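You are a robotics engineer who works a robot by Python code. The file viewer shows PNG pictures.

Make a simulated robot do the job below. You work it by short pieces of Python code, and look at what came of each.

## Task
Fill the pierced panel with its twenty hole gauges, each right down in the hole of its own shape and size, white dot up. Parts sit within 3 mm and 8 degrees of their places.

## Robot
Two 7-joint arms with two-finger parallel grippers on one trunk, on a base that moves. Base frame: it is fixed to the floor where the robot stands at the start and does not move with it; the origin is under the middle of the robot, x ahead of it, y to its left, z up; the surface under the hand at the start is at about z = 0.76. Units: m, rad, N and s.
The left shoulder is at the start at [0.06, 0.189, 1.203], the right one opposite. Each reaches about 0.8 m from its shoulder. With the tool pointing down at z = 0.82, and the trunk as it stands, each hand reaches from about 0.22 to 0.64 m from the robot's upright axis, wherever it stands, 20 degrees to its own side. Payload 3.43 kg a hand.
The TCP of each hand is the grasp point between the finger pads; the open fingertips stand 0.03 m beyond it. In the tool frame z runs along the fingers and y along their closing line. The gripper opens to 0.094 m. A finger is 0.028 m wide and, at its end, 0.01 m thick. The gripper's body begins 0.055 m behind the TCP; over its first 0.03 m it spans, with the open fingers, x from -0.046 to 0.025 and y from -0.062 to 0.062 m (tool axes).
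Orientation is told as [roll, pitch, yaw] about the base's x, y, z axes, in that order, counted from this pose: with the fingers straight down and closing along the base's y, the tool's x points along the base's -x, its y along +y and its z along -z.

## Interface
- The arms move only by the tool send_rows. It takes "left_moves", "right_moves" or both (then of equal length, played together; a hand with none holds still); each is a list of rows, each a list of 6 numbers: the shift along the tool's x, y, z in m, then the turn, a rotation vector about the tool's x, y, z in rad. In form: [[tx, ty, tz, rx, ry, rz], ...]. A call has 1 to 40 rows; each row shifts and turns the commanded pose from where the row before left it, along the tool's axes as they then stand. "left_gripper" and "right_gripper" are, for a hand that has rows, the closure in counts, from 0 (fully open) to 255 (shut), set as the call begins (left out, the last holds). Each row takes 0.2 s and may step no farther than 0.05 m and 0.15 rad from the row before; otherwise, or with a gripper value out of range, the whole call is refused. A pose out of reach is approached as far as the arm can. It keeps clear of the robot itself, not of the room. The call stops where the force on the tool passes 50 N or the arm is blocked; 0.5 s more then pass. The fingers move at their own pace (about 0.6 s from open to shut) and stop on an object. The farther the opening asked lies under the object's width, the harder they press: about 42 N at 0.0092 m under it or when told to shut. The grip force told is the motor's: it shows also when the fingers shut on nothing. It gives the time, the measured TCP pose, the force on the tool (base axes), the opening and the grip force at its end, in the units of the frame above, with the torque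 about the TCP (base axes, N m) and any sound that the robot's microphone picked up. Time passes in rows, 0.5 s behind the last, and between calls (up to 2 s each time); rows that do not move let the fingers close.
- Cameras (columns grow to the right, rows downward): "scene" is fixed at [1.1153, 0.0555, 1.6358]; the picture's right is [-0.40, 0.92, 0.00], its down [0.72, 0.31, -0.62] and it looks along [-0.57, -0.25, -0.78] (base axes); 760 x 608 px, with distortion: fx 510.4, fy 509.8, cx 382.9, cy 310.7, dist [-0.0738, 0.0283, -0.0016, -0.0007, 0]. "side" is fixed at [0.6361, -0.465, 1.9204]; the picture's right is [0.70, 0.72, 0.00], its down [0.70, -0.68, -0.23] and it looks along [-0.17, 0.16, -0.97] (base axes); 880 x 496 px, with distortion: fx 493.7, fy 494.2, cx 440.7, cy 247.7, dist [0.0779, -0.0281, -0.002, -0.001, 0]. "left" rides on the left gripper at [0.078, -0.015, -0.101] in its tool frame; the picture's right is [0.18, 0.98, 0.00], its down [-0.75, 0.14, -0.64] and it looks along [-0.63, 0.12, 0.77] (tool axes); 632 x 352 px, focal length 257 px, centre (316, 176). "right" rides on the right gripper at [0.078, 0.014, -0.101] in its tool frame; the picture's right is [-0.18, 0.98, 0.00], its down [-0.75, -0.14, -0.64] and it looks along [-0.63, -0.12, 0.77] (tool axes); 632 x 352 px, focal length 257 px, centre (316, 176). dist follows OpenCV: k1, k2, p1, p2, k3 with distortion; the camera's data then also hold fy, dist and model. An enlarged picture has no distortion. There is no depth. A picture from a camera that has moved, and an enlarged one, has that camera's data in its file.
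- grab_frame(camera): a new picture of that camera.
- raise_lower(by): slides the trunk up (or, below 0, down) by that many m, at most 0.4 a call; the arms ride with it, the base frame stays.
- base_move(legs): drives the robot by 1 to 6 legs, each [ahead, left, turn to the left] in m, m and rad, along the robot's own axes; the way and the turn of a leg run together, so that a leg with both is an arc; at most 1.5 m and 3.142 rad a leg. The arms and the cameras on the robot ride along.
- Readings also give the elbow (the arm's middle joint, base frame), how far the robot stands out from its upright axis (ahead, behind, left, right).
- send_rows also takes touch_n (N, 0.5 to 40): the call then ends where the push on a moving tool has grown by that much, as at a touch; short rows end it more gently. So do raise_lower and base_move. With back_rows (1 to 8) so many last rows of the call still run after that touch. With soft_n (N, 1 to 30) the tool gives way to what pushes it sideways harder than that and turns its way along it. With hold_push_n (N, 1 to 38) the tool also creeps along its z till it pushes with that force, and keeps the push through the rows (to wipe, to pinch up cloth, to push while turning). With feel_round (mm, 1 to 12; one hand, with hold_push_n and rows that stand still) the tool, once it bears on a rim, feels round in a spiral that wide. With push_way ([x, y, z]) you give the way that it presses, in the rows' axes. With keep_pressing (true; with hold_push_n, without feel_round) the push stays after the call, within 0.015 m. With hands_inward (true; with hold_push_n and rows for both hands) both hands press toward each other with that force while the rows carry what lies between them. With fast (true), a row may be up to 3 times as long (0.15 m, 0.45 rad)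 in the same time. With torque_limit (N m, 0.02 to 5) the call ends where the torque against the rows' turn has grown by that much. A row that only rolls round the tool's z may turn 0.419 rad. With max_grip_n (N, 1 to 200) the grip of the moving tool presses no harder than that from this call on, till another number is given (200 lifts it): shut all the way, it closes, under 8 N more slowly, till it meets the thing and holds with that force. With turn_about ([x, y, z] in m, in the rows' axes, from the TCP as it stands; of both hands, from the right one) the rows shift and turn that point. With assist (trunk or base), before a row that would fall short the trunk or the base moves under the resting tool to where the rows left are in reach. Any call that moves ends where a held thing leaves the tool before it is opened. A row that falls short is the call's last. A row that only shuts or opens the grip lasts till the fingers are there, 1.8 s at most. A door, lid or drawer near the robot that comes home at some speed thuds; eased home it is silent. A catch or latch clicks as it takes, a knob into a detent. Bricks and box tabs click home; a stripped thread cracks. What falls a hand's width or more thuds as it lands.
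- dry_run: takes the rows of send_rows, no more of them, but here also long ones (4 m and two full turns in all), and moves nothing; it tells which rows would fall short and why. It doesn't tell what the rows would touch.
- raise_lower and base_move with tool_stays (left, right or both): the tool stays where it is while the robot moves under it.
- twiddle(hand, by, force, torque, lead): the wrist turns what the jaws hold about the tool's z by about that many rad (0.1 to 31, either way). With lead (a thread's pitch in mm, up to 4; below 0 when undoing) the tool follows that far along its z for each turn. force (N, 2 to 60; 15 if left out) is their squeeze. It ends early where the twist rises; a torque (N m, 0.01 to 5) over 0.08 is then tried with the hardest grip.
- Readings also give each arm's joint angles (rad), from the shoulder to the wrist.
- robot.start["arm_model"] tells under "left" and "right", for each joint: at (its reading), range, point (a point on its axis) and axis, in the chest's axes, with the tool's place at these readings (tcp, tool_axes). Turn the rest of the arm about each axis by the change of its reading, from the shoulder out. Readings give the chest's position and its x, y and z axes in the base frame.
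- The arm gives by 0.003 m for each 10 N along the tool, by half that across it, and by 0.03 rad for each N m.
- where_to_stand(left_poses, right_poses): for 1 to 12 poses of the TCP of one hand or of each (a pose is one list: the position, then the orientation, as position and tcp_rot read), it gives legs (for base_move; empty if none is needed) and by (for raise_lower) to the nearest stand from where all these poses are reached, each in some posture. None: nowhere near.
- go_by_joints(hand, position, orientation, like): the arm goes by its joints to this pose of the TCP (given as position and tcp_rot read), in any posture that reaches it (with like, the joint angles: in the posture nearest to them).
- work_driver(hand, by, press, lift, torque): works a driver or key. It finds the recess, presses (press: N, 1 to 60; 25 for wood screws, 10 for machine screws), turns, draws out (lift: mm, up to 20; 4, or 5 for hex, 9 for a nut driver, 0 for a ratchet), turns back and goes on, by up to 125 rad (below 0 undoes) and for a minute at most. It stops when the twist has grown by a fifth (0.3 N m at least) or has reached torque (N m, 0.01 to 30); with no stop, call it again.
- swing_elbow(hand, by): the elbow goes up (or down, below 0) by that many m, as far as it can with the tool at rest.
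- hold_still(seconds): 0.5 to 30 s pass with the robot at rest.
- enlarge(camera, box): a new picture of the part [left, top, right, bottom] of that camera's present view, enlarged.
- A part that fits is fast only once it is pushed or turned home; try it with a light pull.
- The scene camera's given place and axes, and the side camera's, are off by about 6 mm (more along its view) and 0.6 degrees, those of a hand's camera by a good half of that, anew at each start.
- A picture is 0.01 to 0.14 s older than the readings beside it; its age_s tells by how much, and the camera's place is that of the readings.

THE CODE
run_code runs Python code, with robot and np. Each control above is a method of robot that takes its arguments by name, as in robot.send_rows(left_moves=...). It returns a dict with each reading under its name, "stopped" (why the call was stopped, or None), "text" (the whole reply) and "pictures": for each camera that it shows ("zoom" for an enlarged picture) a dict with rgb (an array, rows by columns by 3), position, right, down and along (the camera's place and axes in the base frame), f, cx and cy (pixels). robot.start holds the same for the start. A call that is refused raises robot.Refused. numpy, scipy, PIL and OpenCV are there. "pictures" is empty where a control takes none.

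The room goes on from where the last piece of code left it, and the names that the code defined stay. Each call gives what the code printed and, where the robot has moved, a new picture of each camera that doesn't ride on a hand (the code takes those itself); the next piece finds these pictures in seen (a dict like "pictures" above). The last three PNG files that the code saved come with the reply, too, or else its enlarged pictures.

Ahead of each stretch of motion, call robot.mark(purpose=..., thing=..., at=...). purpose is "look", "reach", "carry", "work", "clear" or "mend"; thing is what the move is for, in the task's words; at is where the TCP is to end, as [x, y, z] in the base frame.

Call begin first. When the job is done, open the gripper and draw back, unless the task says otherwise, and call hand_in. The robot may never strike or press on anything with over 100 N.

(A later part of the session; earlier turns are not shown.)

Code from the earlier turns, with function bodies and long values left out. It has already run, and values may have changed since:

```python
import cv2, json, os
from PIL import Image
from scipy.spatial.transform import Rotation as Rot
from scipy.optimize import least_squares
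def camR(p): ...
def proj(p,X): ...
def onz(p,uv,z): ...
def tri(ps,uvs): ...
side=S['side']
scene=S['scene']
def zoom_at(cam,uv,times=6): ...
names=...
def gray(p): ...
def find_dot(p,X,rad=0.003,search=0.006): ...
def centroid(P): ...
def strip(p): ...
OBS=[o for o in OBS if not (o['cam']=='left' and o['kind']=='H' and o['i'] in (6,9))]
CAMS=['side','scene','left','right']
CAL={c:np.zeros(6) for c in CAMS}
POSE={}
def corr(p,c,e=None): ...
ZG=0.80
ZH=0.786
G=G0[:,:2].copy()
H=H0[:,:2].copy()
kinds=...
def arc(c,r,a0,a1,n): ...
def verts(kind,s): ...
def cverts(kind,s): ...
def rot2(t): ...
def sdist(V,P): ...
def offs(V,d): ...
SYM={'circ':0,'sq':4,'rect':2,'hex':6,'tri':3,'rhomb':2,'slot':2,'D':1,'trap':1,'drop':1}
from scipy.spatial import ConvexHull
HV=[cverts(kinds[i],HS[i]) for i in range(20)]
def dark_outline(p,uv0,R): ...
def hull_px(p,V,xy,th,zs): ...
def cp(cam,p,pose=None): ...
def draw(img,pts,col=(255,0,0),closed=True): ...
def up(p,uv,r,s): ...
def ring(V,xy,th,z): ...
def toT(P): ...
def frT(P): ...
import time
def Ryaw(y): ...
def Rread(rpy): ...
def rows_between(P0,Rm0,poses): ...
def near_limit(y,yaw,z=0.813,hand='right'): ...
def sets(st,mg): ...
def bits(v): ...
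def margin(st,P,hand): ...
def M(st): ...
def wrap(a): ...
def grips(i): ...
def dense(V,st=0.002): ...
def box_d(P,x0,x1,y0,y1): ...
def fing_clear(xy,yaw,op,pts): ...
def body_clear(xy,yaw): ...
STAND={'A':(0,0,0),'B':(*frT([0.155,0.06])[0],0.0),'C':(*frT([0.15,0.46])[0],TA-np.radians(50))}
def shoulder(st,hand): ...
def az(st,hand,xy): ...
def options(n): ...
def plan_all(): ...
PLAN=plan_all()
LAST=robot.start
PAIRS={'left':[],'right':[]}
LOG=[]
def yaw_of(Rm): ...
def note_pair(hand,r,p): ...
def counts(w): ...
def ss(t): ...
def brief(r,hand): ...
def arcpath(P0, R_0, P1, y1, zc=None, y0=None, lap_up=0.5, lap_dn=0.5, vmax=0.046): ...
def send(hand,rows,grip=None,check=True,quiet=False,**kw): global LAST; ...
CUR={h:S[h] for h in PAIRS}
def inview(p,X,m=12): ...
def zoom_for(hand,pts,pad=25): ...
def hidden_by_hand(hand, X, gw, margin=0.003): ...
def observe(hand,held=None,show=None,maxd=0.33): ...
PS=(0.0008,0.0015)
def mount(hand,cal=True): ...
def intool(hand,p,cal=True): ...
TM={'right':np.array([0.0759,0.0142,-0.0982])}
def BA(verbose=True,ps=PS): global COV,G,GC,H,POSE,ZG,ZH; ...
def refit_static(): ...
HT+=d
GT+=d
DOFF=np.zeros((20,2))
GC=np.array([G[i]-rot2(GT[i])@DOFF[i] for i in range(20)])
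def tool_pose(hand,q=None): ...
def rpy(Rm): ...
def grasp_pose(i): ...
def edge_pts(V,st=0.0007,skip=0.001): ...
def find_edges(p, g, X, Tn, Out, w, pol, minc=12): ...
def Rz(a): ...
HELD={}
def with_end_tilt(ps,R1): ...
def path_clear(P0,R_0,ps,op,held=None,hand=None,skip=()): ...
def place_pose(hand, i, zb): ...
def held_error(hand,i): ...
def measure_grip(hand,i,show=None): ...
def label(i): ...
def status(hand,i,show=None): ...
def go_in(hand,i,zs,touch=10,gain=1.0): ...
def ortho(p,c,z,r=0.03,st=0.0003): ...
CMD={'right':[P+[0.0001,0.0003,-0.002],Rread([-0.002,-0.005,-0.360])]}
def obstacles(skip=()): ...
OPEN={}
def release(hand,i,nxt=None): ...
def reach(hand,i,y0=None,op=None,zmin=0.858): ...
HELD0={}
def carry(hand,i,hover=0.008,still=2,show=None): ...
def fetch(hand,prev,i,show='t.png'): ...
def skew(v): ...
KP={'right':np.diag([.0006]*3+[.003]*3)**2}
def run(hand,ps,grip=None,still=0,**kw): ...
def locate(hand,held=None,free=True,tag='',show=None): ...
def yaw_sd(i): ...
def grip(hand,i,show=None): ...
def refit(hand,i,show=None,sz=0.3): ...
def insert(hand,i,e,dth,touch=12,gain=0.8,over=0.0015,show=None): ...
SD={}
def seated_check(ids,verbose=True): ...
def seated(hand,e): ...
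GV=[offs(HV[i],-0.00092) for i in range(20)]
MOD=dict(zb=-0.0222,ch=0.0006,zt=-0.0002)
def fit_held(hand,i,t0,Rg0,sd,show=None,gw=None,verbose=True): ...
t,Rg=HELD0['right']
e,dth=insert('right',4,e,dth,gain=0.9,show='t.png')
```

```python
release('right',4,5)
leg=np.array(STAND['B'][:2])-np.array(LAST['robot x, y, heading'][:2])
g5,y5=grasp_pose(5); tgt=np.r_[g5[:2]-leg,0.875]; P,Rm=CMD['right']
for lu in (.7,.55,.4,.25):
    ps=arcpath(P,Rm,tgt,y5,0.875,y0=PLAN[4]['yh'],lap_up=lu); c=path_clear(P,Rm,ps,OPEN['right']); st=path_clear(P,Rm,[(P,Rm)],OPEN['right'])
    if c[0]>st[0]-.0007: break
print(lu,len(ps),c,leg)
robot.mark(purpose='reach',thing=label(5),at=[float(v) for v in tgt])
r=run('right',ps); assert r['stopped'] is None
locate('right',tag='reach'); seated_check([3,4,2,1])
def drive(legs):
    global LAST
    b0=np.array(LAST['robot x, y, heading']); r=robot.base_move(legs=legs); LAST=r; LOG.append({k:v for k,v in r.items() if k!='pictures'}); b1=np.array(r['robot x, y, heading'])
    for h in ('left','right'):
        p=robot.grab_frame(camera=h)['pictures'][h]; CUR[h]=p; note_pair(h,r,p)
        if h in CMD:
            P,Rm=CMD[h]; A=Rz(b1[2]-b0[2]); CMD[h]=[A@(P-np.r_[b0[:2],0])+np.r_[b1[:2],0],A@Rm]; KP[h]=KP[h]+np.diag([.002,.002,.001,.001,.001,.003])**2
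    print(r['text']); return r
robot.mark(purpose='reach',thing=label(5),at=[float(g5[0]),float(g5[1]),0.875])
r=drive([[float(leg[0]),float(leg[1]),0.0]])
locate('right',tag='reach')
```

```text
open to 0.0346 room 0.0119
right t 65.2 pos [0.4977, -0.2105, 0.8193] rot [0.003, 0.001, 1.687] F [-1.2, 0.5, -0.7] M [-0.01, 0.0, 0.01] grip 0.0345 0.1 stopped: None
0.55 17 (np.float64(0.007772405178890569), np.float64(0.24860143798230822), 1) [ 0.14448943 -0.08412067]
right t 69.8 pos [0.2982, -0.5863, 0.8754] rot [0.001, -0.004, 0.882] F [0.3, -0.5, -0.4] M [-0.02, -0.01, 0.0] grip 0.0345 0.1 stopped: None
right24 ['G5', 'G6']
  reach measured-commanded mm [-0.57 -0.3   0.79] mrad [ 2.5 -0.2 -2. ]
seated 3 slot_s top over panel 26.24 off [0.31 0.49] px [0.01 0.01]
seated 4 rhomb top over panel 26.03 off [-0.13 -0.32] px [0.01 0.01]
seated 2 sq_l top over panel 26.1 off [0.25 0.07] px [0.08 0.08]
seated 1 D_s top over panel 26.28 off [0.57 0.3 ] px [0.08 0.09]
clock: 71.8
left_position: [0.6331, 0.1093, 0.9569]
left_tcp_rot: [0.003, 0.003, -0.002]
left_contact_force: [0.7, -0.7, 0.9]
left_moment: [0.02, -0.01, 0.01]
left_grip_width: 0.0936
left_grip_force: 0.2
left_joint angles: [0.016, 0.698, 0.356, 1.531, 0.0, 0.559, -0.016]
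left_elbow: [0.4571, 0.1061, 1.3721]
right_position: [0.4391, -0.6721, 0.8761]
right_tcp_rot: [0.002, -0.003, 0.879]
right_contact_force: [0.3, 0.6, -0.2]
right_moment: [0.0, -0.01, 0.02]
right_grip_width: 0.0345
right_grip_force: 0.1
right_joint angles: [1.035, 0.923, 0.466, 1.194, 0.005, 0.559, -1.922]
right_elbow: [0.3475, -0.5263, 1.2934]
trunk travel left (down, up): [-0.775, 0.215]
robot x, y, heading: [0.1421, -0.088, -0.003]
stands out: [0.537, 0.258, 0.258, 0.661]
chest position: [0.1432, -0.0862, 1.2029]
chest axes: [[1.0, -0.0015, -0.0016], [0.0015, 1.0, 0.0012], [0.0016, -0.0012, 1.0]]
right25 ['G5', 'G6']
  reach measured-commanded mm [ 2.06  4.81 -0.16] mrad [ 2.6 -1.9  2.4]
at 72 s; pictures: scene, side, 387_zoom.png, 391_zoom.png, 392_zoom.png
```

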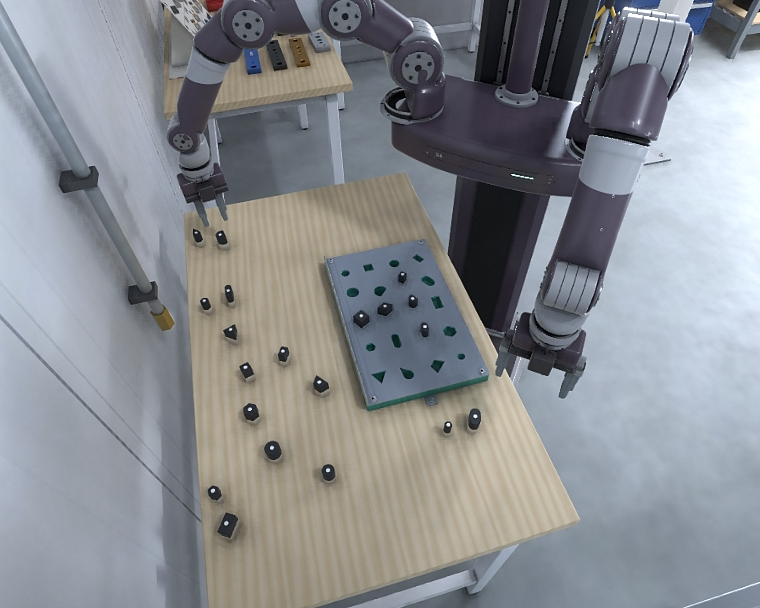

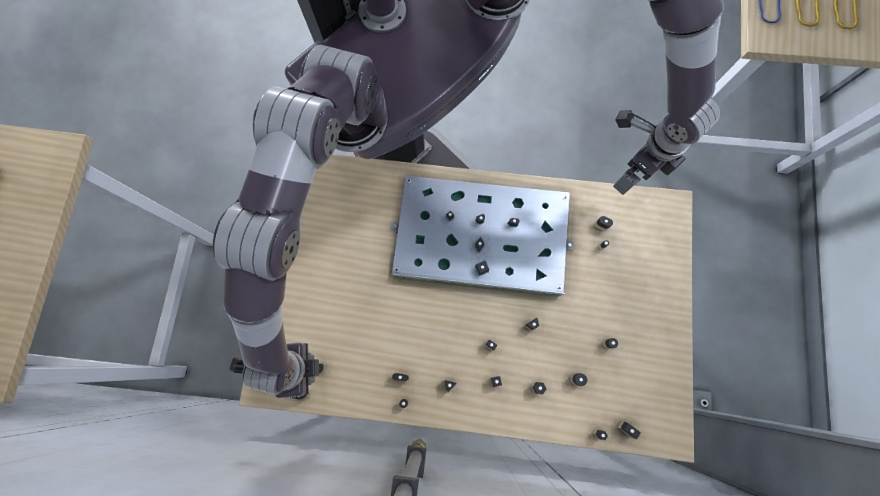

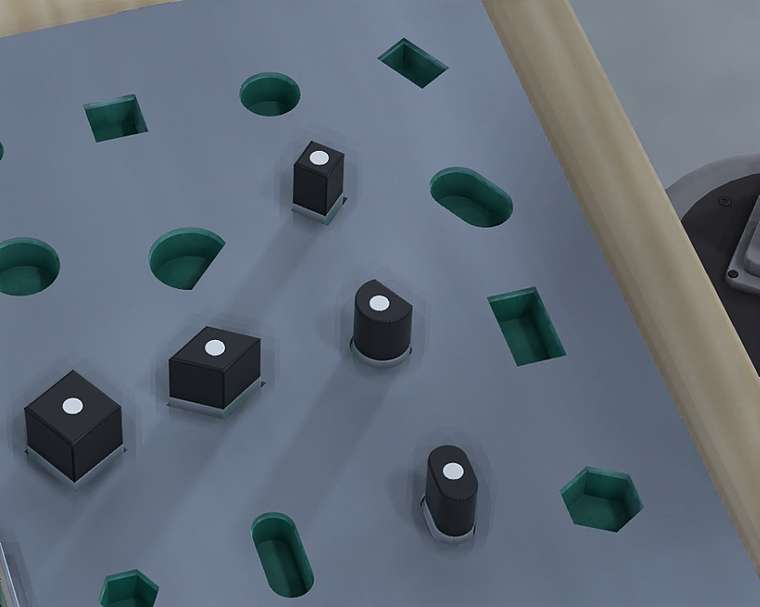

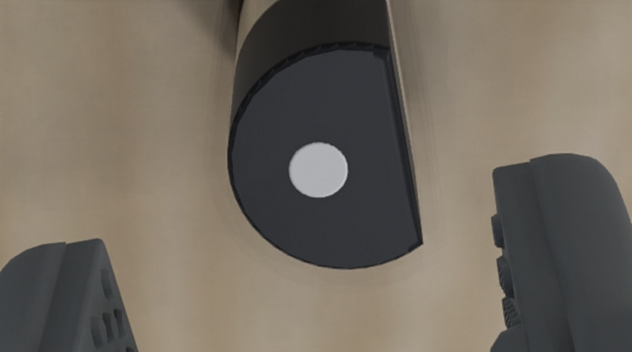

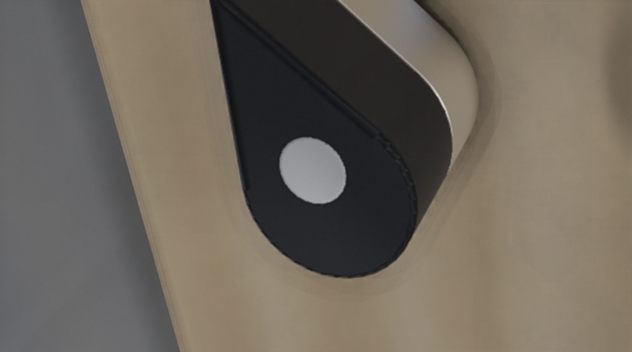

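```python
CMD['right'][0]=tool_pose('right')[0].copy()
def BA(verbose=True,ps=PS):
    global ZG,ZH,G,H,POSE,COV,GC
    poses=sorted({o['pose'] for o in OBS if o['pose'] is not None}); pi={k:j for j,k in enumerate(poses)}
    n=len(OBS); R=np.array([camR(o['p']) for o in OBS]); T=np.array([o['p']['position'] for o in OBS]); OFF=np.array([o.get('off',np.zeros(3)) for o in OBS])
    F=np.array([o['p']['f'] for o in OBS]); Cc=np.array([[o['p']['cx'],o['p']['cy']] for o in OBS]); UV=np.array([o['uv'] for o in OBS]); sg=np.array([o['sig'] for o in OBS])
    ci=np.array([CAMS.index(o['cam']) for o in OBS]); pj=np.array([pi.get(o['pose'],-1) for o in OBS]); li=np.array([o['i']+(0 if o['kind']=='G' else 20) for o in OBS])
    x0=np.r_[np.concatenate([CAL[c] for c in CAMS]),G.ravel(),H.ravel(),ZG,ZH,np.concatenate([POSE.get(k,np.zeros(6)) for k in poses])]
    pr=np.r_[np.tile([.004,.004,.007,.007,.007,.007],2),np.tile([.0025,.0025,.0035,.004,.004,.004],2)]; mu=np.zeros(24)
    for h in TM:
        j=6*CAMS.index(h); m=mount(h,False); mu[j:j+3]=camR(m)@(TM[h]-m['position']); pr[j:j+3]=0.0003
    def rep(x):
        cal=x[:24].reshape(4,6); L=np.c_[x[24:104].reshape(40,2),np.r_[np.full(20,x[104]),np.full(20,x[105])]]
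        e=np.vstack([x[106:].reshape(-1,6),np.zeros(6)]); d=cal[ci]+e[pj]
        c=np.einsum('nij,nj->ni',R,L[li]+OFF-T)-d[:,:3]; c=Rot.from_rotvec(d[:,3:]).apply(c)
        return (c[:,:2]/c[:,2:]*F[:,None]+Cc-UV)/sg[:,None]
    x=x0.copy(); N=len(x); W=np.r_[1/pr**2,np.zeros(82),np.tile(1/np.repeat(ps,3)**2,len(poses))]; M=np.r_[mu,np.zeros(N-24)]; ii=np.arange(n)
    for it in range(6):
        r=rep(x); J=np.zeros((n,2,N)); h=1e-7
        def dd(idx): y=x.copy(); y[idx]+=h; return (rep(y)-r)/h
        for k in range(6):
            D=dd(np.arange(4)*6+k); J[ii,:,ci*6+k]=D; m=pj>=0; J[ii[m],:,106+pj[m]*6+k]=D[m]
        for k in range(2): J[ii,:,24+li*2+k]=dd(24+np.arange(40)*2+k)
        J[ii,:,104+(li>=20)]=dd([104,105])
        w=(1+(r/2.5)**2)**(-0.25 if it<3 else -0.5); Jw=(J*w[...,None]).reshape(-1,N); A=Jw.T@Jw+np.diag(W)
        x=x-np.linalg.solve(A,Jw.T@(r*w).ravel()+W*(x-M))
    for j,c in enumerate(CAMS): CAL[c]=x[6*j:6*j+6]
    Gn=x[24:64].reshape(20,2); GC=GC+Gn-G; Hn=x[64:104].reshape(20,2)
    a,b=H-H.mean(0),Hn-Hn.mean(0); dth=np.arctan2((a[:,0]*b[:,1]-a[:,1]*b[:,0]).sum(),(a*b).sum()); HT[:]+=dth; GT[:]+=dth
    G=Gn; H=Hn; ZG,ZH=x[104:106]; POSE={k:x[106+6*j:112+6*j] for k,j in pi.items()}
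    COV=np.linalg.inv(A); sd=np.sqrt(np.diag(COV)); r=rep(x)*sg[:,None]
    for o,a in zip(OBS,r): o['res']=a
    if verbose:
        for j,c in enumerate(CAMS): print(c,(CAL[c]*1000).round(2),'sd',(sd[6*j:6*j+6]*1000).round(2),'rms px',np.sqrt((r[ci==j]**2).mean()).round(2))
        print('ZG',round(ZG,4),'ZH',round(ZH,4),'sd',(sd[104:106]*1000).round(2),'H sd',(sd[64:66]*1000).round(2),'dth',round(dth,5))
_obs0=observe
def observe(hand,held=None,show=None,maxd=0.33):
    pid=_obs0(hand,held,show,maxd); p0=cp(hand,CUR[hand]); gw=LAST[hand+'_grip_width']; got=[]
    for i in SD:
        X=np.r_[H[i],ZH]+SD[i]
        if inview(p0,X) is None or np.linalg.norm(X-p0['position'])>0.27 or hidden_by_hand(hand,X,gw,0.002).any(): continue
        p=zoom_for(hand,X); q=cp(hand,p); d=X-q['position']; dist=np.linalg.norm(d); k=np.sqrt(abs(d[2])/dist/(d@q['along']/dist)**3)
        r=find_dot(q,X,rad=0.0035*k,search=0.005)
        if r is None or not 0.88<r[1]/(np.pi*(0.0035*k*q['f']/dist)**2)<1.15: continue
        OBS.append(dict(cam=hand,pose=pid,p=strip(p),kind='S',i=i,uv=r[0],sig=1.2,off=SD[i].copy())); got.append(i)
    if got: print('   seated dots',got)
    return pid
t=time.time(); BA(); print(time.time()-t)
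def descend(hand,i):
    P,Rm=CMD[hand]; tgt,y=grasp_pose(i); ps=arcpath(P,Rm,tgt,y,lap_dn=1.0); c=path_clear(P,Rm,ps,OPEN[hand]); print('descend',len(ps),np.round(c,4)); assert c[0]>0.004
    robot.mark(purpose='reach',thing=label(i),at=[float(v) for v in tgt])
    r=run(hand,ps); assert r['stopped'] is None
    P,Rm=locate(hand,tag='reach'); e=Rm.T@(P-grasp_pose(i)[0]); print('  off the grasp, tool axes mm',(e*1000).round(2)); return e
def ok_grasp(e): return abs(e[0])<0.004 and abs(e[1])<0.0025 and abs(e[2])<0.003
e=descend('right',5); assert ok_grasp(e)
grip('right',5); e,dth=carry('right',5,show='t.png')
```

```text
side [ 1.15 -3.15 -1.63  0.96  5.49 -5.56] sd [0.76 0.65 0.88 0.52 0.61 0.76] rms px 0.07
scene [ 4.23 -1.46 -8.81 -1.21  4.51 -8.61] sd [0.74 0.44 0.92 0.27 0.55 0.64] rms px 0.12
left [-0.58 -1.14 -4.41 -1.03  0.28  1.76] sd [1.23 1.41 1.6  2.43 2.72 2.86] rms px 0.06
right [ 0.   -0.68  3.79  1.93  0.83 -4.56] sd [0.22 0.26 0.27 0.64 0.7  0.71] rms px 0.09
ZG 0.8018 ZH 0.7836 sd [0.37 0.37] H sd [0.27 0.28] dth 0.0
0.022140979766845703
descend 5 [0.0065 0.0921 1.    ]
right t 73.2 pos [0.444, -0.6701, 0.8121] rot [0.002, -0.003, 0.879] F [-0.9, -0.3, -1.0] M [0.03, 0.0, -0.01] grip 0.0345 0.0 stopped: None
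right26 ['G5', 'G6']
  reach measured-commanded mm [0.63 0.38 0.46] mrad [ 3.1 -0.9 -3. ]
  off the grasp, tool axes mm [-0.52 -0.33 -0.37]
right t 74.2 pos [0.4437, -0.6701, 0.8118] rot [0.006, -0.004, 0.878] F [1.0, 1.2, 0.5] M [0.0, -0.02, -0.01] grip 0.0211 27.1 stopped: None
right27 ['G6']
  grip measured-commanded mm [-0.82  0.58  1.76] mrad [ 5.3  0.8 -0.3]
  held 5 shift [-0.56 -0.11 -0.19  0.11 -0.17  0.23 -0.13] n [18, 17, 40] res px [0.01, -0.76, 0.1] t [-0.39  1.08 11.93]
carry rows 17 laps 0.7 0.7 clear [0.025 0.092 0.008]
right t 78.8 pos [0.4398, -0.2487, 0.8443] rot [0.001, -0.003, -0.096] F [-0.2, -0.5, -0.8] M [-0.03, 0.0, 0.0] grip 0.0211 26.8 stopped: None
right28 ['H8', 'H11', 'H13']
   seated dots [0, 1]
  hover measured-commanded mm [-1.49 -0.49  1.24] mrad [2.  2.8 4.4]
  held 5 shift [-0.06  0.01  0.13 -0.14 -1.01  0.78 -0.55] n [18, 17, 40] res px [0.19, -1.0, 0.52] t [-0.45  1.09 12.06]
  foot vs hole mm [-1.49 -0.41  9.07] turn deg 0.2 tilt [ 0.0018 -0.002 ]
at 79 s; pictures: scene, side, t2.png, t.png
```

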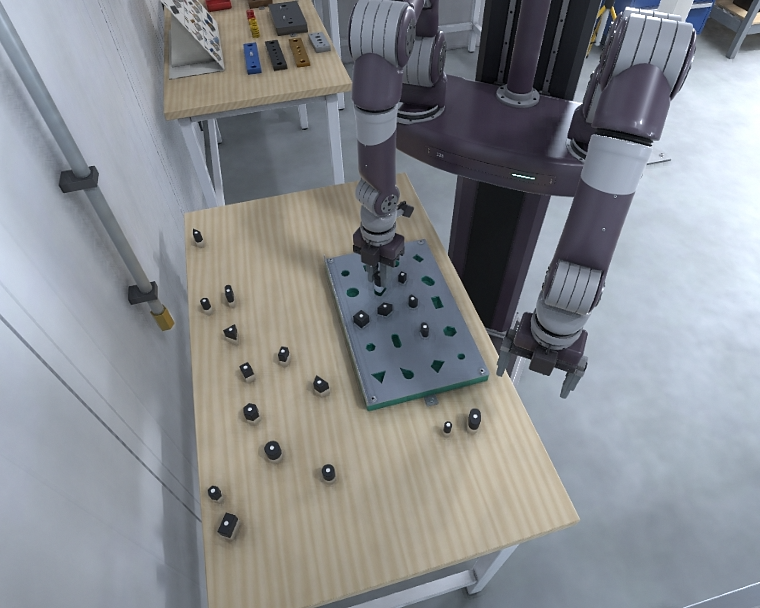

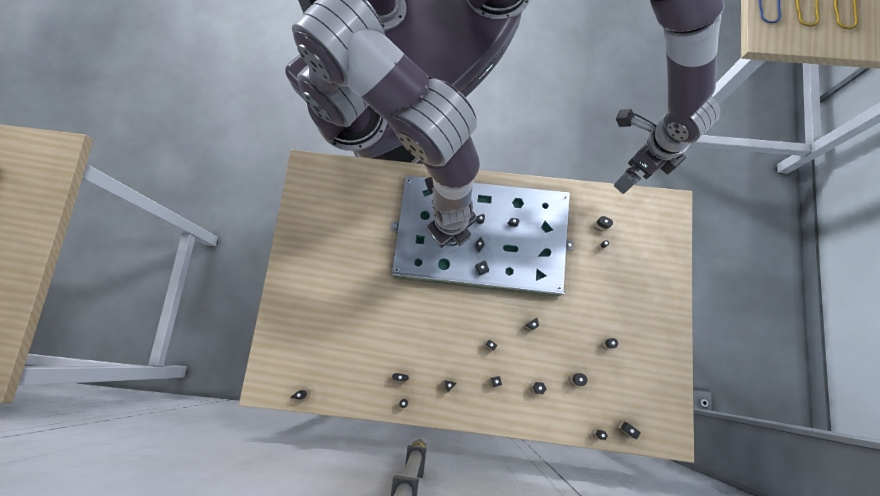

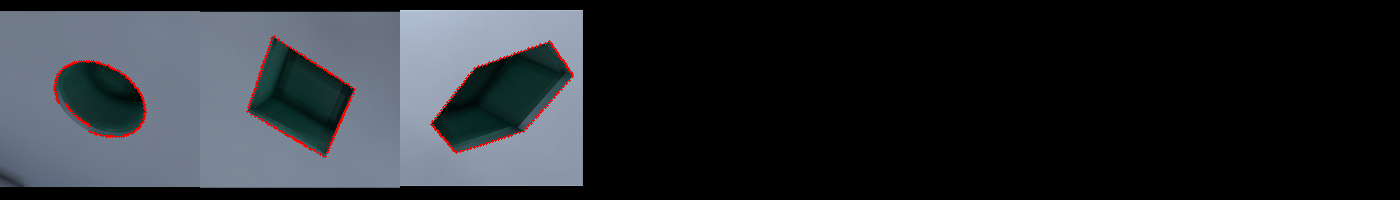

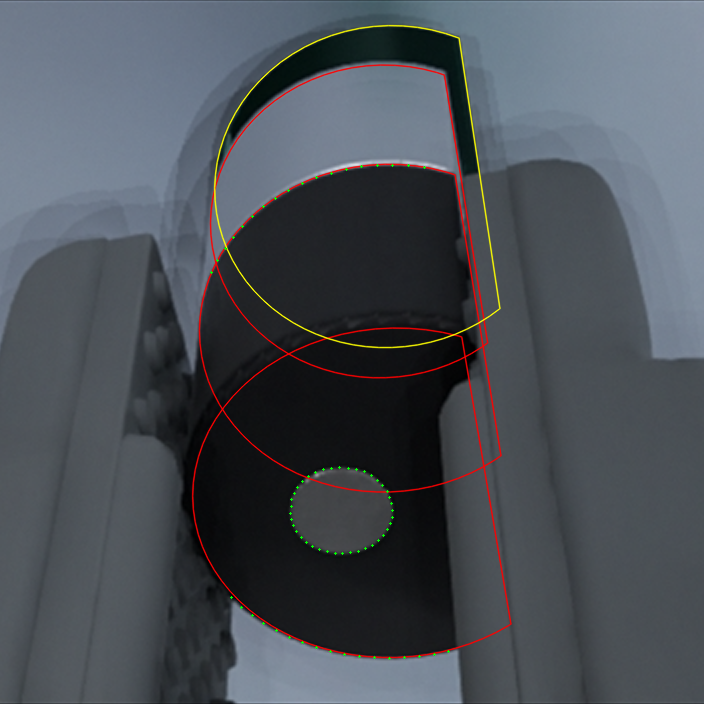

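```python
MOD['ch']=0.00052
e,dth=insert('right',5,e,dth,gain=0.9); assert seated('right',e),'not seated'
e,dth=fetch('right',5,6)
```

```text
right t 80.5 pos [0.4413, -0.2483, 0.8208] rot [-0.003, -0.006, -0.099] F [1.2, -2.8, 5.6] M [-0.04, 0.01, -0.05] grip 0.0211 26.8 stopped: None
right29 ['H8', 'H11']
   seated dots [0, 1]
  seat measured-commanded mm [0.44 0.48 1.22] mrad [-2.2 -1.3  3. ]
  held 5 shift [-0.17  0.04  0.27 -0.12 -0.61  0.51 -0.55] n [18, 18, 40] res px [0.12, -0.7, 0.55] t [-0.56  1.12 12.2 ]
  foot vs hole mm [  0.94   0.4  -14.6 ] turn deg 0.13 tilt [-0.0015  0.0011]
open to 0.0318 room 0.0262
right t 81.6 pos [0.4417, -0.2479, 0.8204] rot [-0.001, -0.004, -0.099] F [0.2, 0.3, 0.8] M [0.01, 0.03, -0.01] grip 0.0316 0.1 stopped: None
reach rows 20 laps 0.55 0.55 clear [0.0047 0.0064 0.0341]
right t 86.5 pos [0.4601, -0.7298, 0.8129] rot [-0.002, -0.002, 1.043] F [0.4, -0.5, 0.1] M [-0.02, 0.0, 0.01] grip 0.0316 0.1 stopped: None
right30 ['G6']
  reach measured-commanded mm [ 0.11 -0.58  0.81] mrad [ 0.1 -2.4 -0.1]
  off the grasp, tool axes mm [ 0.59 -0.3  -0.79] yaw -0.0001
right t 87.9 pos [0.4599, -0.7292, 0.8149] rot [0.004, -0.003, 1.046] F [0.1, 0.7, 0.7] M [0.02, 0.01, -0.01] grip 0.018 25.5 stopped: None
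right31 []
  grip measured-commanded mm [ 0.49 -1.03  1.44] mrad [5.  1.  0.2]
  held 6 shift [  0.02   0.04   0.13   0.73  -0.42 -16.2   -0.07] n [24, 21, 40] res px [0.18, -0.67, -0.03] t [ 0.95  0.04 12.33]
carry rows 24 laps 0.7 0.7 clear [0.027 0.034 0.008]
right t 93.8 pos [0.6187, -0.111, 0.8439] rot [0.0, 0.0, 1.187] F [0.1, -0.5, 0.1] M [0.02, 0.0, -0.03] grip 0.018 25.2 stopped: None
right32 ['G15', 'H9', 'H12', 'H13', 'H19']
   seated dots [3]
  hover measured-commanded mm [-0.1   1.01 -0.64] mrad [-3.2  0.1 -3.6]
  held 6 shift [ 0.04 -0.07  0.    0.39 -0.42  2.1  -0.25] n [24, 21, 40] res px [0.07, -0.96, 0.22] t [ 0.99 -0.02 12.34]
  foot vs hole mm [-0.07  0.94  7.3 ] turn deg -0.31 tilt [-0.0005  0.003 ]
at 94 s; pictures: scene, side, t2.png, t.png
```

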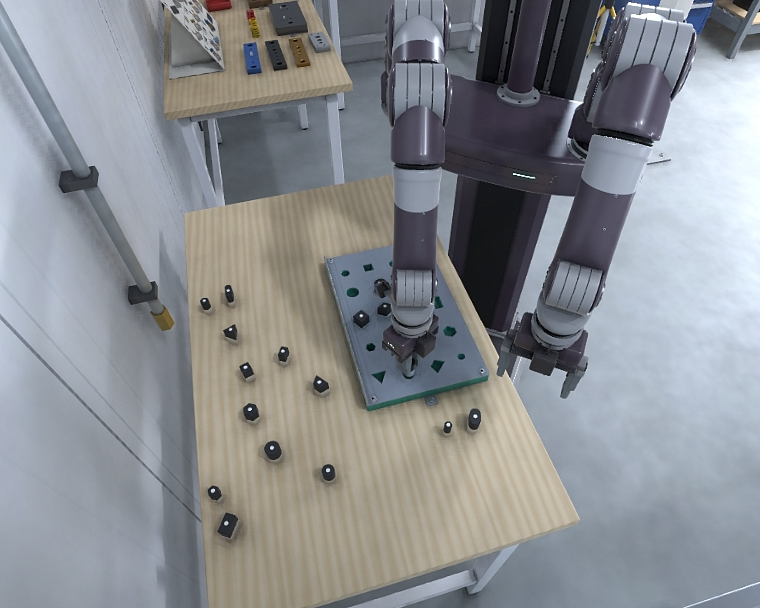

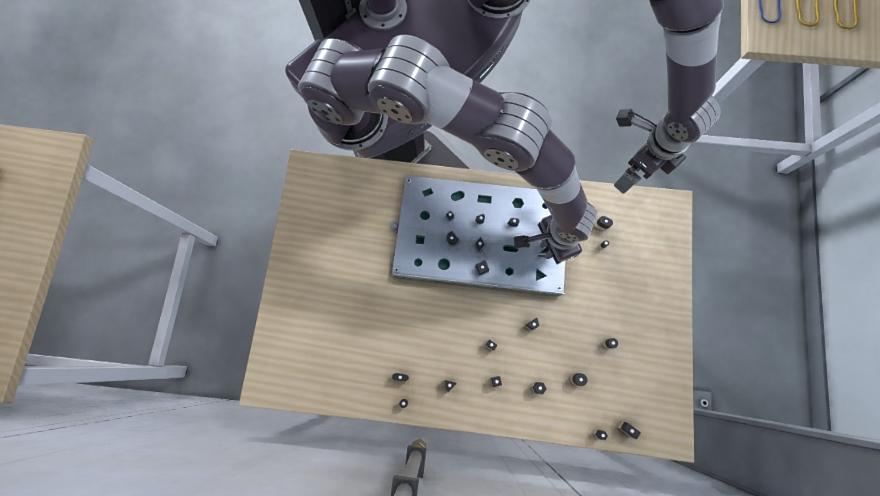

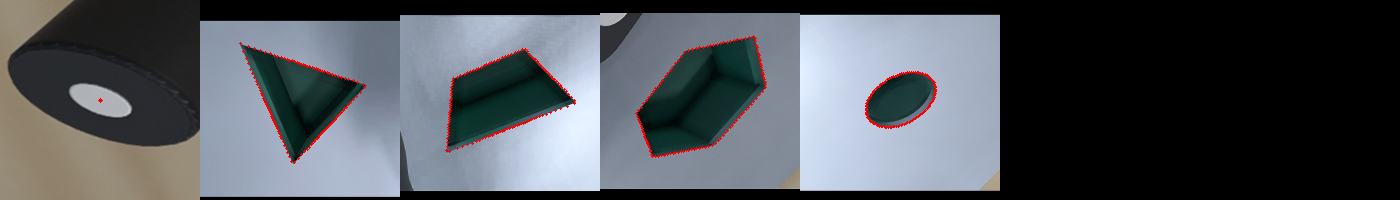

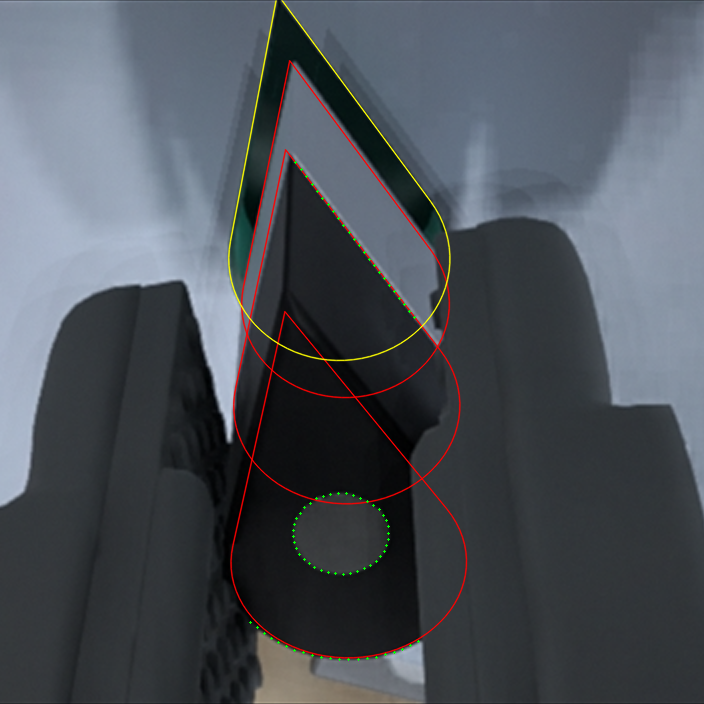

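```python
e,dth=insert('right',6,e,dth,gain=0.85); assert seated('right',e),'not seated'
release('right',6,7); e=reach('right',7,y0=PLAN[6]['yh']); seated_check([5,6]); assert ok_grasp(e)
grip('right',7); e,dth=carry('right',7,show='t.png')
```

```text
right t 95.5 pos [0.6181, -0.1114, 0.8215] rot [-0.002, -0.003, 1.194] F [0.8, -0.1, -0.9] M [0.0, 0.0, 0.0] grip 0.018 25.3 stopped: None
right33 ['G15', 'H9', 'H12', 'H13', 'H19']
   seated dots [3]
  seat measured-commanded mm [-0.24 -0.41  1.1 ] mrad [-1.9 -3.2 -0.4]
  held 6 shift [ 0.03 -0.05  0.02  0.38 -0.36  1.9  -0.23] n [24, 21, 40] res px [0.09, -0.8, 0.21] t [ 9.800e-01 -1.000e-02  1.236e+01]
  foot vs hole mm [ -0.02  -0.85 -14.01] turn deg 0.03 tilt [-0.0035  0.0022]
open to 0.0288 room 0.0622
right t 96.1 pos [0.6181, -0.1113, 0.8215] rot [0.0, -0.001, 1.194] F [-0.2, 0.5, 0.6] M [0.0, 0.0, 0.02] grip 0.0287 0.1 stopped: None
reach rows 19 laps 0.55 0.55 clear [0.0046 0.0073 0.0469]
right t 100.9 pos [0.5864, -0.5488, 0.8127] rot [-0.001, 0.0, 0.648] F [0.2, -0.5, -0.9] M [0.0, -0.02, 0.0] grip 0.0287 0.1 stopped: None
right34 []
  reach measured-commanded mm [ 1.08 -0.48 -0.73] mrad [-0.7 -0.7 -0.9]
  off the grasp, tool axes mm [-0.58 -1.03  0.73] yaw -0.0009
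seated 5 D_l top over panel 26.13 off [0.25 0.47] px [0. 0.]
seated 6 drop top over panel 26.24 off [-0.39 -1.31] px [0.05 0.06]
right t 102.1 pos [0.587, -0.5487, 0.8114] rot [0.006, 0.0, 0.649] F [-0.2, 0.3, 0.5] M [-0.03, 0.0, -0.01] grip 0.0135 28.4 stopped: None
right35 ['G8']
  grip measured-commanded mm [ 0.64  0.19 -0.47] mrad [ 3.2  3.5 -0.3]
  held 7 shift [ 0.19  0.01  0.2   0.23 -0.12 -1.29 -0.09] n [22, 12, 31] res px [-0.01, 0.09, 0.13] t [9.000e-01 1.000e-02 1.053e+01]
carry rows 17 laps 0.7 0.7 clear [0.019 0.047 0.008]
right t 106.8 pos [0.5536, -0.161, 0.8414] rot [-0.004, 0.002, 0.678] F [-0.3, 0.2, -2.1] M [0.0, 0.0, 0.02] grip 0.0135 27.9 stopped: None
right36 ['G12', 'H13', 'H16', 'H19']
   seated dots [2, 3]
  hover measured-commanded mm [-0.11  0.47 -0.43] mrad [-2.2 -3.  -3. ]
  held 7 shift [-0.02  0.03  0.04  0.38 -0.1  -1.75 -0.18] n [22, 12, 31] res px [0.0, -0.06, 0.15] t [ 0.88  0.03 10.57]
  foot vs hole mm [0.03 0.35 7.56] turn deg -0.07 tilt [-0.0033  0.0025]
at 107 s; pictures: scene, side, t2.png, t.png
```

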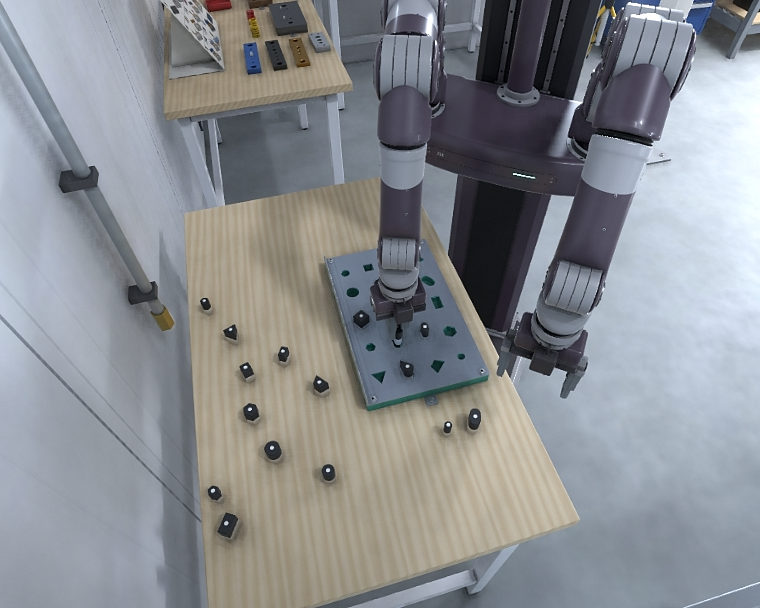

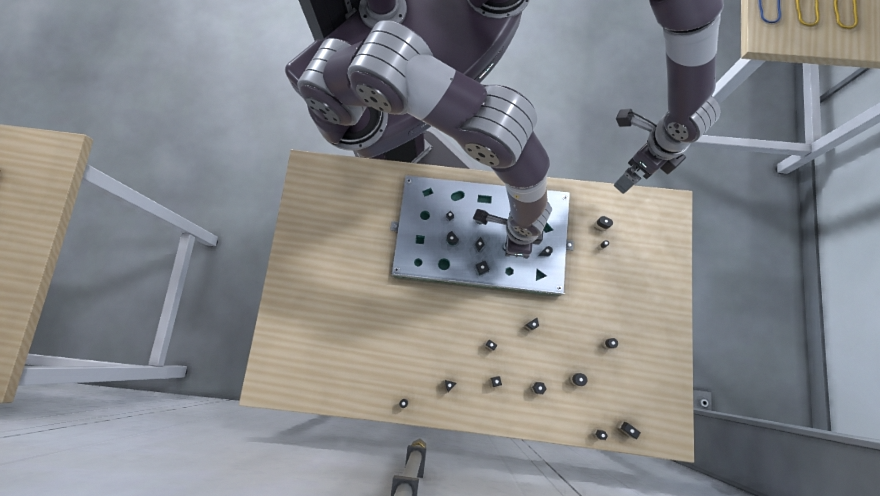

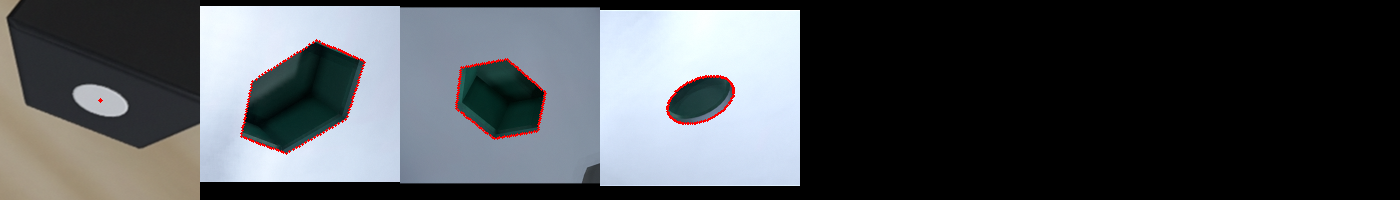

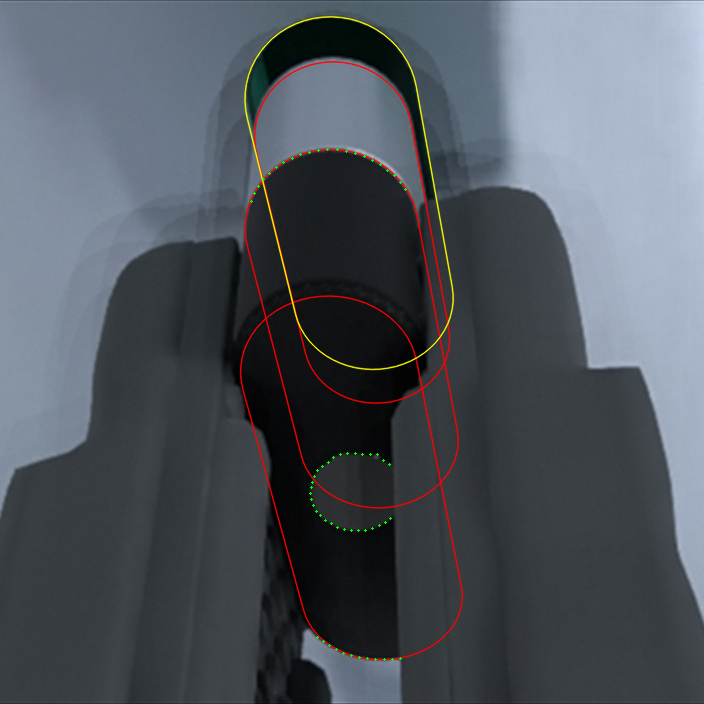

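```python
e,dth=insert('right',7,e,dth,gain=0.8); assert seated('right',e),'not seated'
release('right',7,8); e=reach('right',8,y0=PLAN[7]['yh']); seated_check([7,6]); assert ok_grasp(e)
grip('right',8); e,dth=carry('right',8,show='t.png')
```

```text
right t 108.5 pos [0.5536, -0.1619, 0.8194] rot [-0.004, 0.0, 0.678] F [0.3, 0.9, 1.8] M [0.02, 0.01, -0.01] grip 0.0135 27.5 stopped: None
right37 ['H13', 'H16']
   seated dots [2, 3]
  seat measured-commanded mm [-0.14 -0.09  1.31] mrad [-1.1 -2.9 -3.6]
  held 7 shift [-0.09  0.02  0.13  0.36 -0.11 -1.59 -0.22] n [22, 12, 31] res px [0.0, -0.19, 0.17] t [ 0.81  0.03 10.66]
  foot vs hole mm [  0.02  -0.2  -13.88] turn deg -0.09 tilt [-0.0035  0.0016]
open to 0.0308 room 0.027
right t 109.0 pos [0.5535, -0.1613, 0.8185] rot [-0.004, 0.002, 0.678] F [0.0, 0.1, 0.6] M [-0.02, -0.03, 0.0] grip 0.0308 0.0 stopped: None
reach rows 19 laps 0.4 0.55 clear [0.0084 0.0064 0.02  ]
right t 113.9 pos [0.6316, -0.5796, 0.8128] rot [-0.002, -0.002, -0.525] F [-0.1, 0.4, -0.2] M [0.0, 0.0, 0.0] grip 0.0308 0.0 stopped: None
right38 ['G8', 'G9']
  reach measured-commanded mm [-0.22 -0.82 -0.77] mrad [-2.1 -0.5 -2.7]
  off the grasp, tool axes mm [-0.22 -0.71  0.75] yaw -0.0027
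seated 7 slot_long top over panel 26.22 off [-0.48 -0.47] px [0.09 0.1 ]
seated 6 drop top over panel 26.25 off [-0.39 -1.31] px [0.06 0.07]
right t 115.3 pos [0.6319, -0.5796, 0.8126] rot [0.008, -0.003, -0.525] F [0.1, -0.1, -0.1] M [-0.01, 0.0, 0.0] grip 0.0164 25.3 stopped: None
right39 ['G9']
  grip measured-commanded mm [ 0.37 -0.18 -0.69] mrad [ 6.3 -4.8 -2.4]
  held 8 shift [-0.02  0.03  0.29  0.02 -0.55 -0.   -0.34] n [22, 19, 40] res px [0.1, -0.27, 0.28] t [ 0.32  0.03 10.51]
carry rows 16 laps 0.7 0.7 clear [0.021 0.02  0.008]
right t 119.6 pos [0.4248, -0.3417, 0.8429] rot [0.0, 0.0, -0.698] F [0.7, -0.6, -1.0] M [0.02, -0.01, 0.0] grip 0.0164 25.1 stopped: None
right40 ['H14']
   seated dots [2]
  hover measured-commanded mm [-0.21  0.92  0.94] mrad [-0.5 -1.8  0.5]
  held 8 shift [ 0.04 -0.01  0.12 -0.06 -0.68  0.   -0.4 ] n [22, 19, 40] res px [0.09, -0.33, 0.38] t [ 0.35  0.03 10.64]
  foot vs hole mm [-0.1   0.94  8.79] turn deg 0.0 tilt [-0.0023  0.0009]
at 120 s; pictures: scene, side, t2.png, t.png
```

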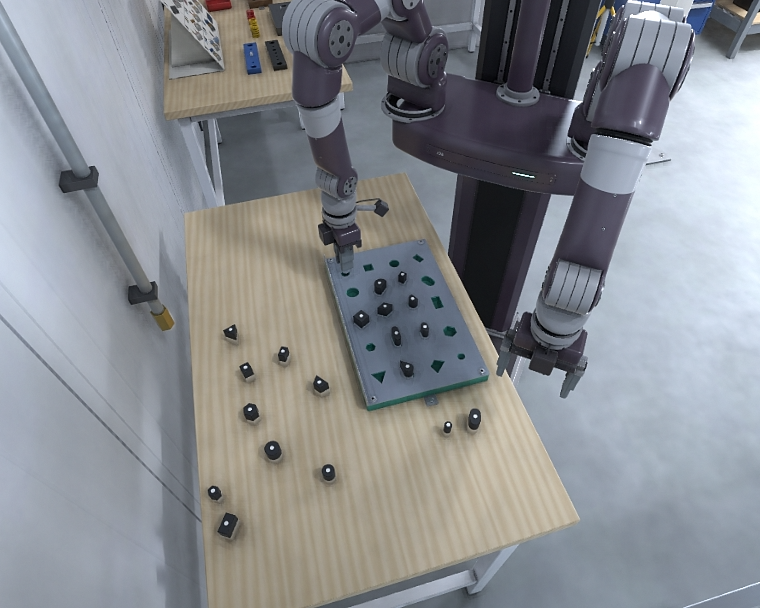

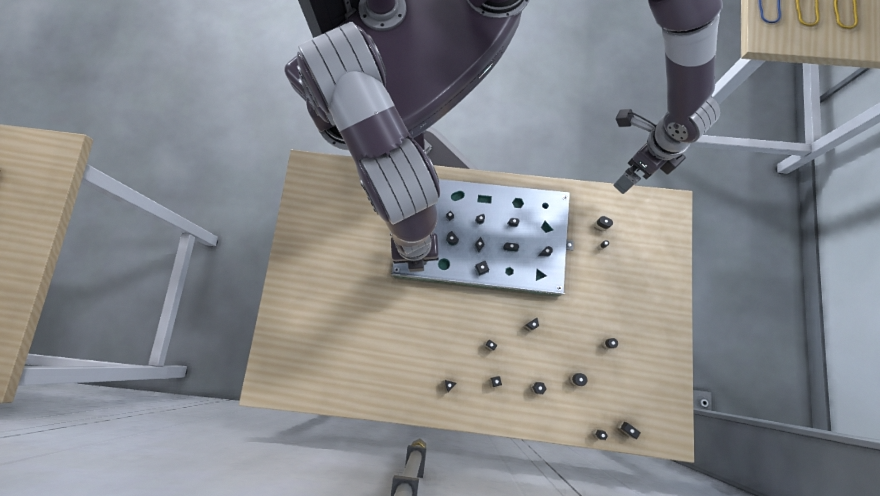

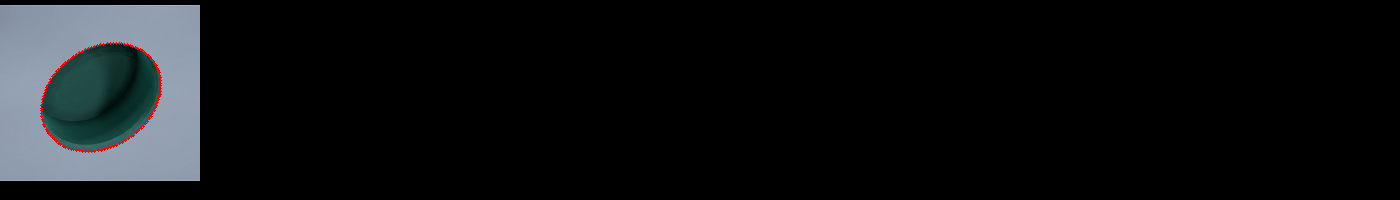

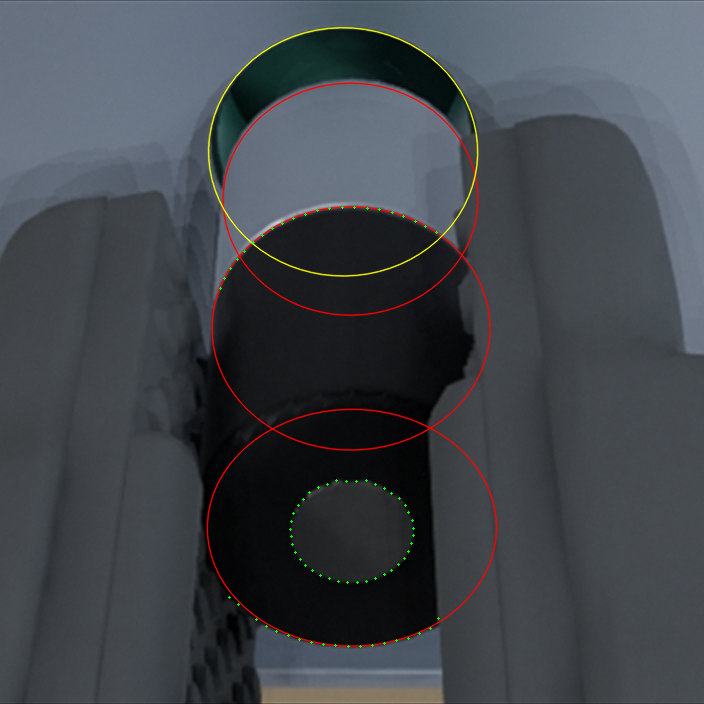

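```python
def rim_obs(hand,i):
    pid=PAIRS[hand][-1]['pid']; rg=ring(HV[i],H[i],HT[i],ZH); p=zoom_for(hand,rg,30); q=cp(hand,p,pid); g=p['rgb'][...,0].astype(np.float32)
    E,N=edge_pts(HV[i],st=0.0005,skip=0.0008); A=rot2(HT[i]); X=np.c_[E@A.T+H[i],np.full(len(E),ZH)]; N3=np.c_[N@A.T,np.zeros(len(N))]; T3=np.c_[-N3[:,1],N3[:,0],N3[:,2]]
    P,Rm=tool_pose(hand); t,Rg=HELD[hand]; Gp=np.vstack([np.c_[GV[i],np.full(len(GV[i]),z)] for z in (0,-.041)])@(Rm@Rg).T+P+Rm@t
    u=proj(q,Gp); hull=u[ConvexHull(u).vertices]; ok=sdist(hull,proj(q,X))>9; w=PLAN[i]['w']/2
    for sg in (1,-1):
        B=np.array([[a,sg*b,c] for a in(-.0145,.0145) for b in (w,w+.012) for c in (-.03,.0305)])@Rm.T+P; u=proj(q,B); ok&=sdist(u[ConvexHull(u).vertices],proj(q,X))>5
    if ok.sum()<8: print('  rim: too little seen'); return
    X,N3,T3=X[ok],N3[ok],T3[ok]; x=np.zeros(2)
    for wd in (7,3):
        u,n,k=find_edges(q,g,X+np.r_[x/1000,0],T3,N3,wd,1,minc=20)
        s=least_squares(lambda x:np.r_[((proj(q,X[k]+np.r_[x/1000,0])-u[k])*n[k]).sum(1),x/0.5],x,loss='soft_l1',f_scale=0.5); x=s.x
    sd=np.sqrt(np.linalg.eigvalsh(np.linalg.inv(s.jac.T@s.jac))); print('  rim: n',k.sum(),'shift mm',x.round(2),'sd',sd.round(3),'med',np.median(np.abs(s.fun)).round(2))
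    if sd.max()<0.12 and np.median(np.abs(s.fun))<0.8:
        OBS.append(dict(cam=hand,pose=pid,p=strip(p),kind='R',i=i,uv=proj(q,np.r_[H[i]+x/1000,ZH])[0],sig=1.2)); BA(False)
_carry0=carry
def carry(hand,i,**kw):
    _carry0(hand,i,**kw); rim_obs(hand,i); e,dth,tl=held_error(hand,i); print('  with rim: foot vs hole mm',(e*1000).round(2),'turn',round(np.degrees(dth),2)); return e,dth
rim_obs('right',8); e,dth,_=held_error('right',8); print(e*1000)
e,dth=insert('right',8,e,dth,gain=0.75); assert seated('right',e),'not seated'
release('right',8,9); e=reach('right',9,y0=PLAN[8]['yh']); seated_check([8]); assert ok_grasp(e)
grip('right',9); e,dth=carry('right',9,show='t.png')
```

```text
rim: n 34 shift mm [0.06 0.06] sd [0.028 0.034] med 0.15
[-0.15241387  0.93230313  8.86611133]
right t 121.2 pos [0.4239, -0.3426, 0.8183] rot [0.0, 0.0, -0.698] F [1.3, -0.8, 3.1] M [-0.06, -0.01, 0.01] grip 0.0164 25.2 stopped: None
right41 ['H14']
   seated dots [2, 5]
  seat measured-commanded mm [ 0.21 -0.51  2.26] mrad [-0.8 -1.3 -0.7]
  held 8 shift [-0.04 -0.05  0.19 -0.04 -0.34  0.   -0.41] n [22, 20, 40] res px [0.05, -0.35, 0.39] t [ 0.27 -0.02 10.7 ]
  foot vs hole mm [  0.27  -0.89 -13.67] turn deg 0.0 tilt [-0.0013  0.001 ]
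open to 0.0368 room 0.0145
right t 121.8 pos [0.4238, -0.3423, 0.818] rot [-0.001, 0.0, -0.698] F [0.2, 0.3, -0.6] M [-0.01, -0.02, -0.03] grip 0.0367 0.0 stopped: None
reach rows 15 laps 0.7 0.55 clear [0.0089 0.0065 0.0427]
right t 125.4 pos [0.6767, -0.479, 0.8138] rot [-0.002, -0.001, -0.499] F [0.3, 0.3, 0.1] M [0.02, 0.01, 0.0] grip 0.0367 0.1 stopped: None
right42 ['G9', 'G11']
  reach measured-commanded mm [ 0.56 -0.35 -0.43] mrad [-2.7 -0.5  1.3]
  off the grasp, tool axes mm [-0.63  0.01  0.45] yaw 0.0013
seated 8 hidden in a camera
right t 127.1 pos [0.6763, -0.4786, 0.8115] rot [0.005, -0.003, -0.5] F [-0.6, 0.1, -1.1] M [0.0, 0.01, -0.01] grip 0.0228 27.6 stopped: None
right43 ['G11']
  grip measured-commanded mm [ 0.56  0.63 -0.66] mrad [ 2.3 -4.3  1.8]
  held 9 shift [ 0.1  -0.1   0.67  0.28 -1.13 -1.05 -0.53] n [35, 32, 40] res px [0.11, -0.81, 0.43] t [ 0.36 -4.07 11.06]
carry rows 16 laps 0.7 0.7 clear [0.013 0.043 0.008]
right t 131.3 pos [0.6478, -0.1566, 0.8433] rot [0.001, -0.001, -0.889] F [0.2, 0.1, 0.7] M [0.0, 0.01, 0.03] grip 0.0228 27.1 stopped: None
right44 ['H16']
   seated dots [2, 6, 7]
  hover measured-commanded mm [0.48 0.38 0.51] mrad [-1.3 -1.2 -1.3]
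  held 9 shift [-0.05 -0.01  0.08  0.22 -0.8  -0.1  -0.51] n [35, 32, 40] res px [0.09, -0.74, 0.44] t [ 0.32 -4.08 11.13]
  foot vs hole mm [0.57 0.31 8.45] turn deg -0.07 tilt [-0.0015  0.002 ]
  rim: n 63 shift mm [ 0.04 -0.08] sd [0.018 0.081] med 0.06
  with rim: foot vs hole mm [0.57 0.32 8.43] turn -0.06
at 131 s; pictures: scene, side, t2.png, t.png
```

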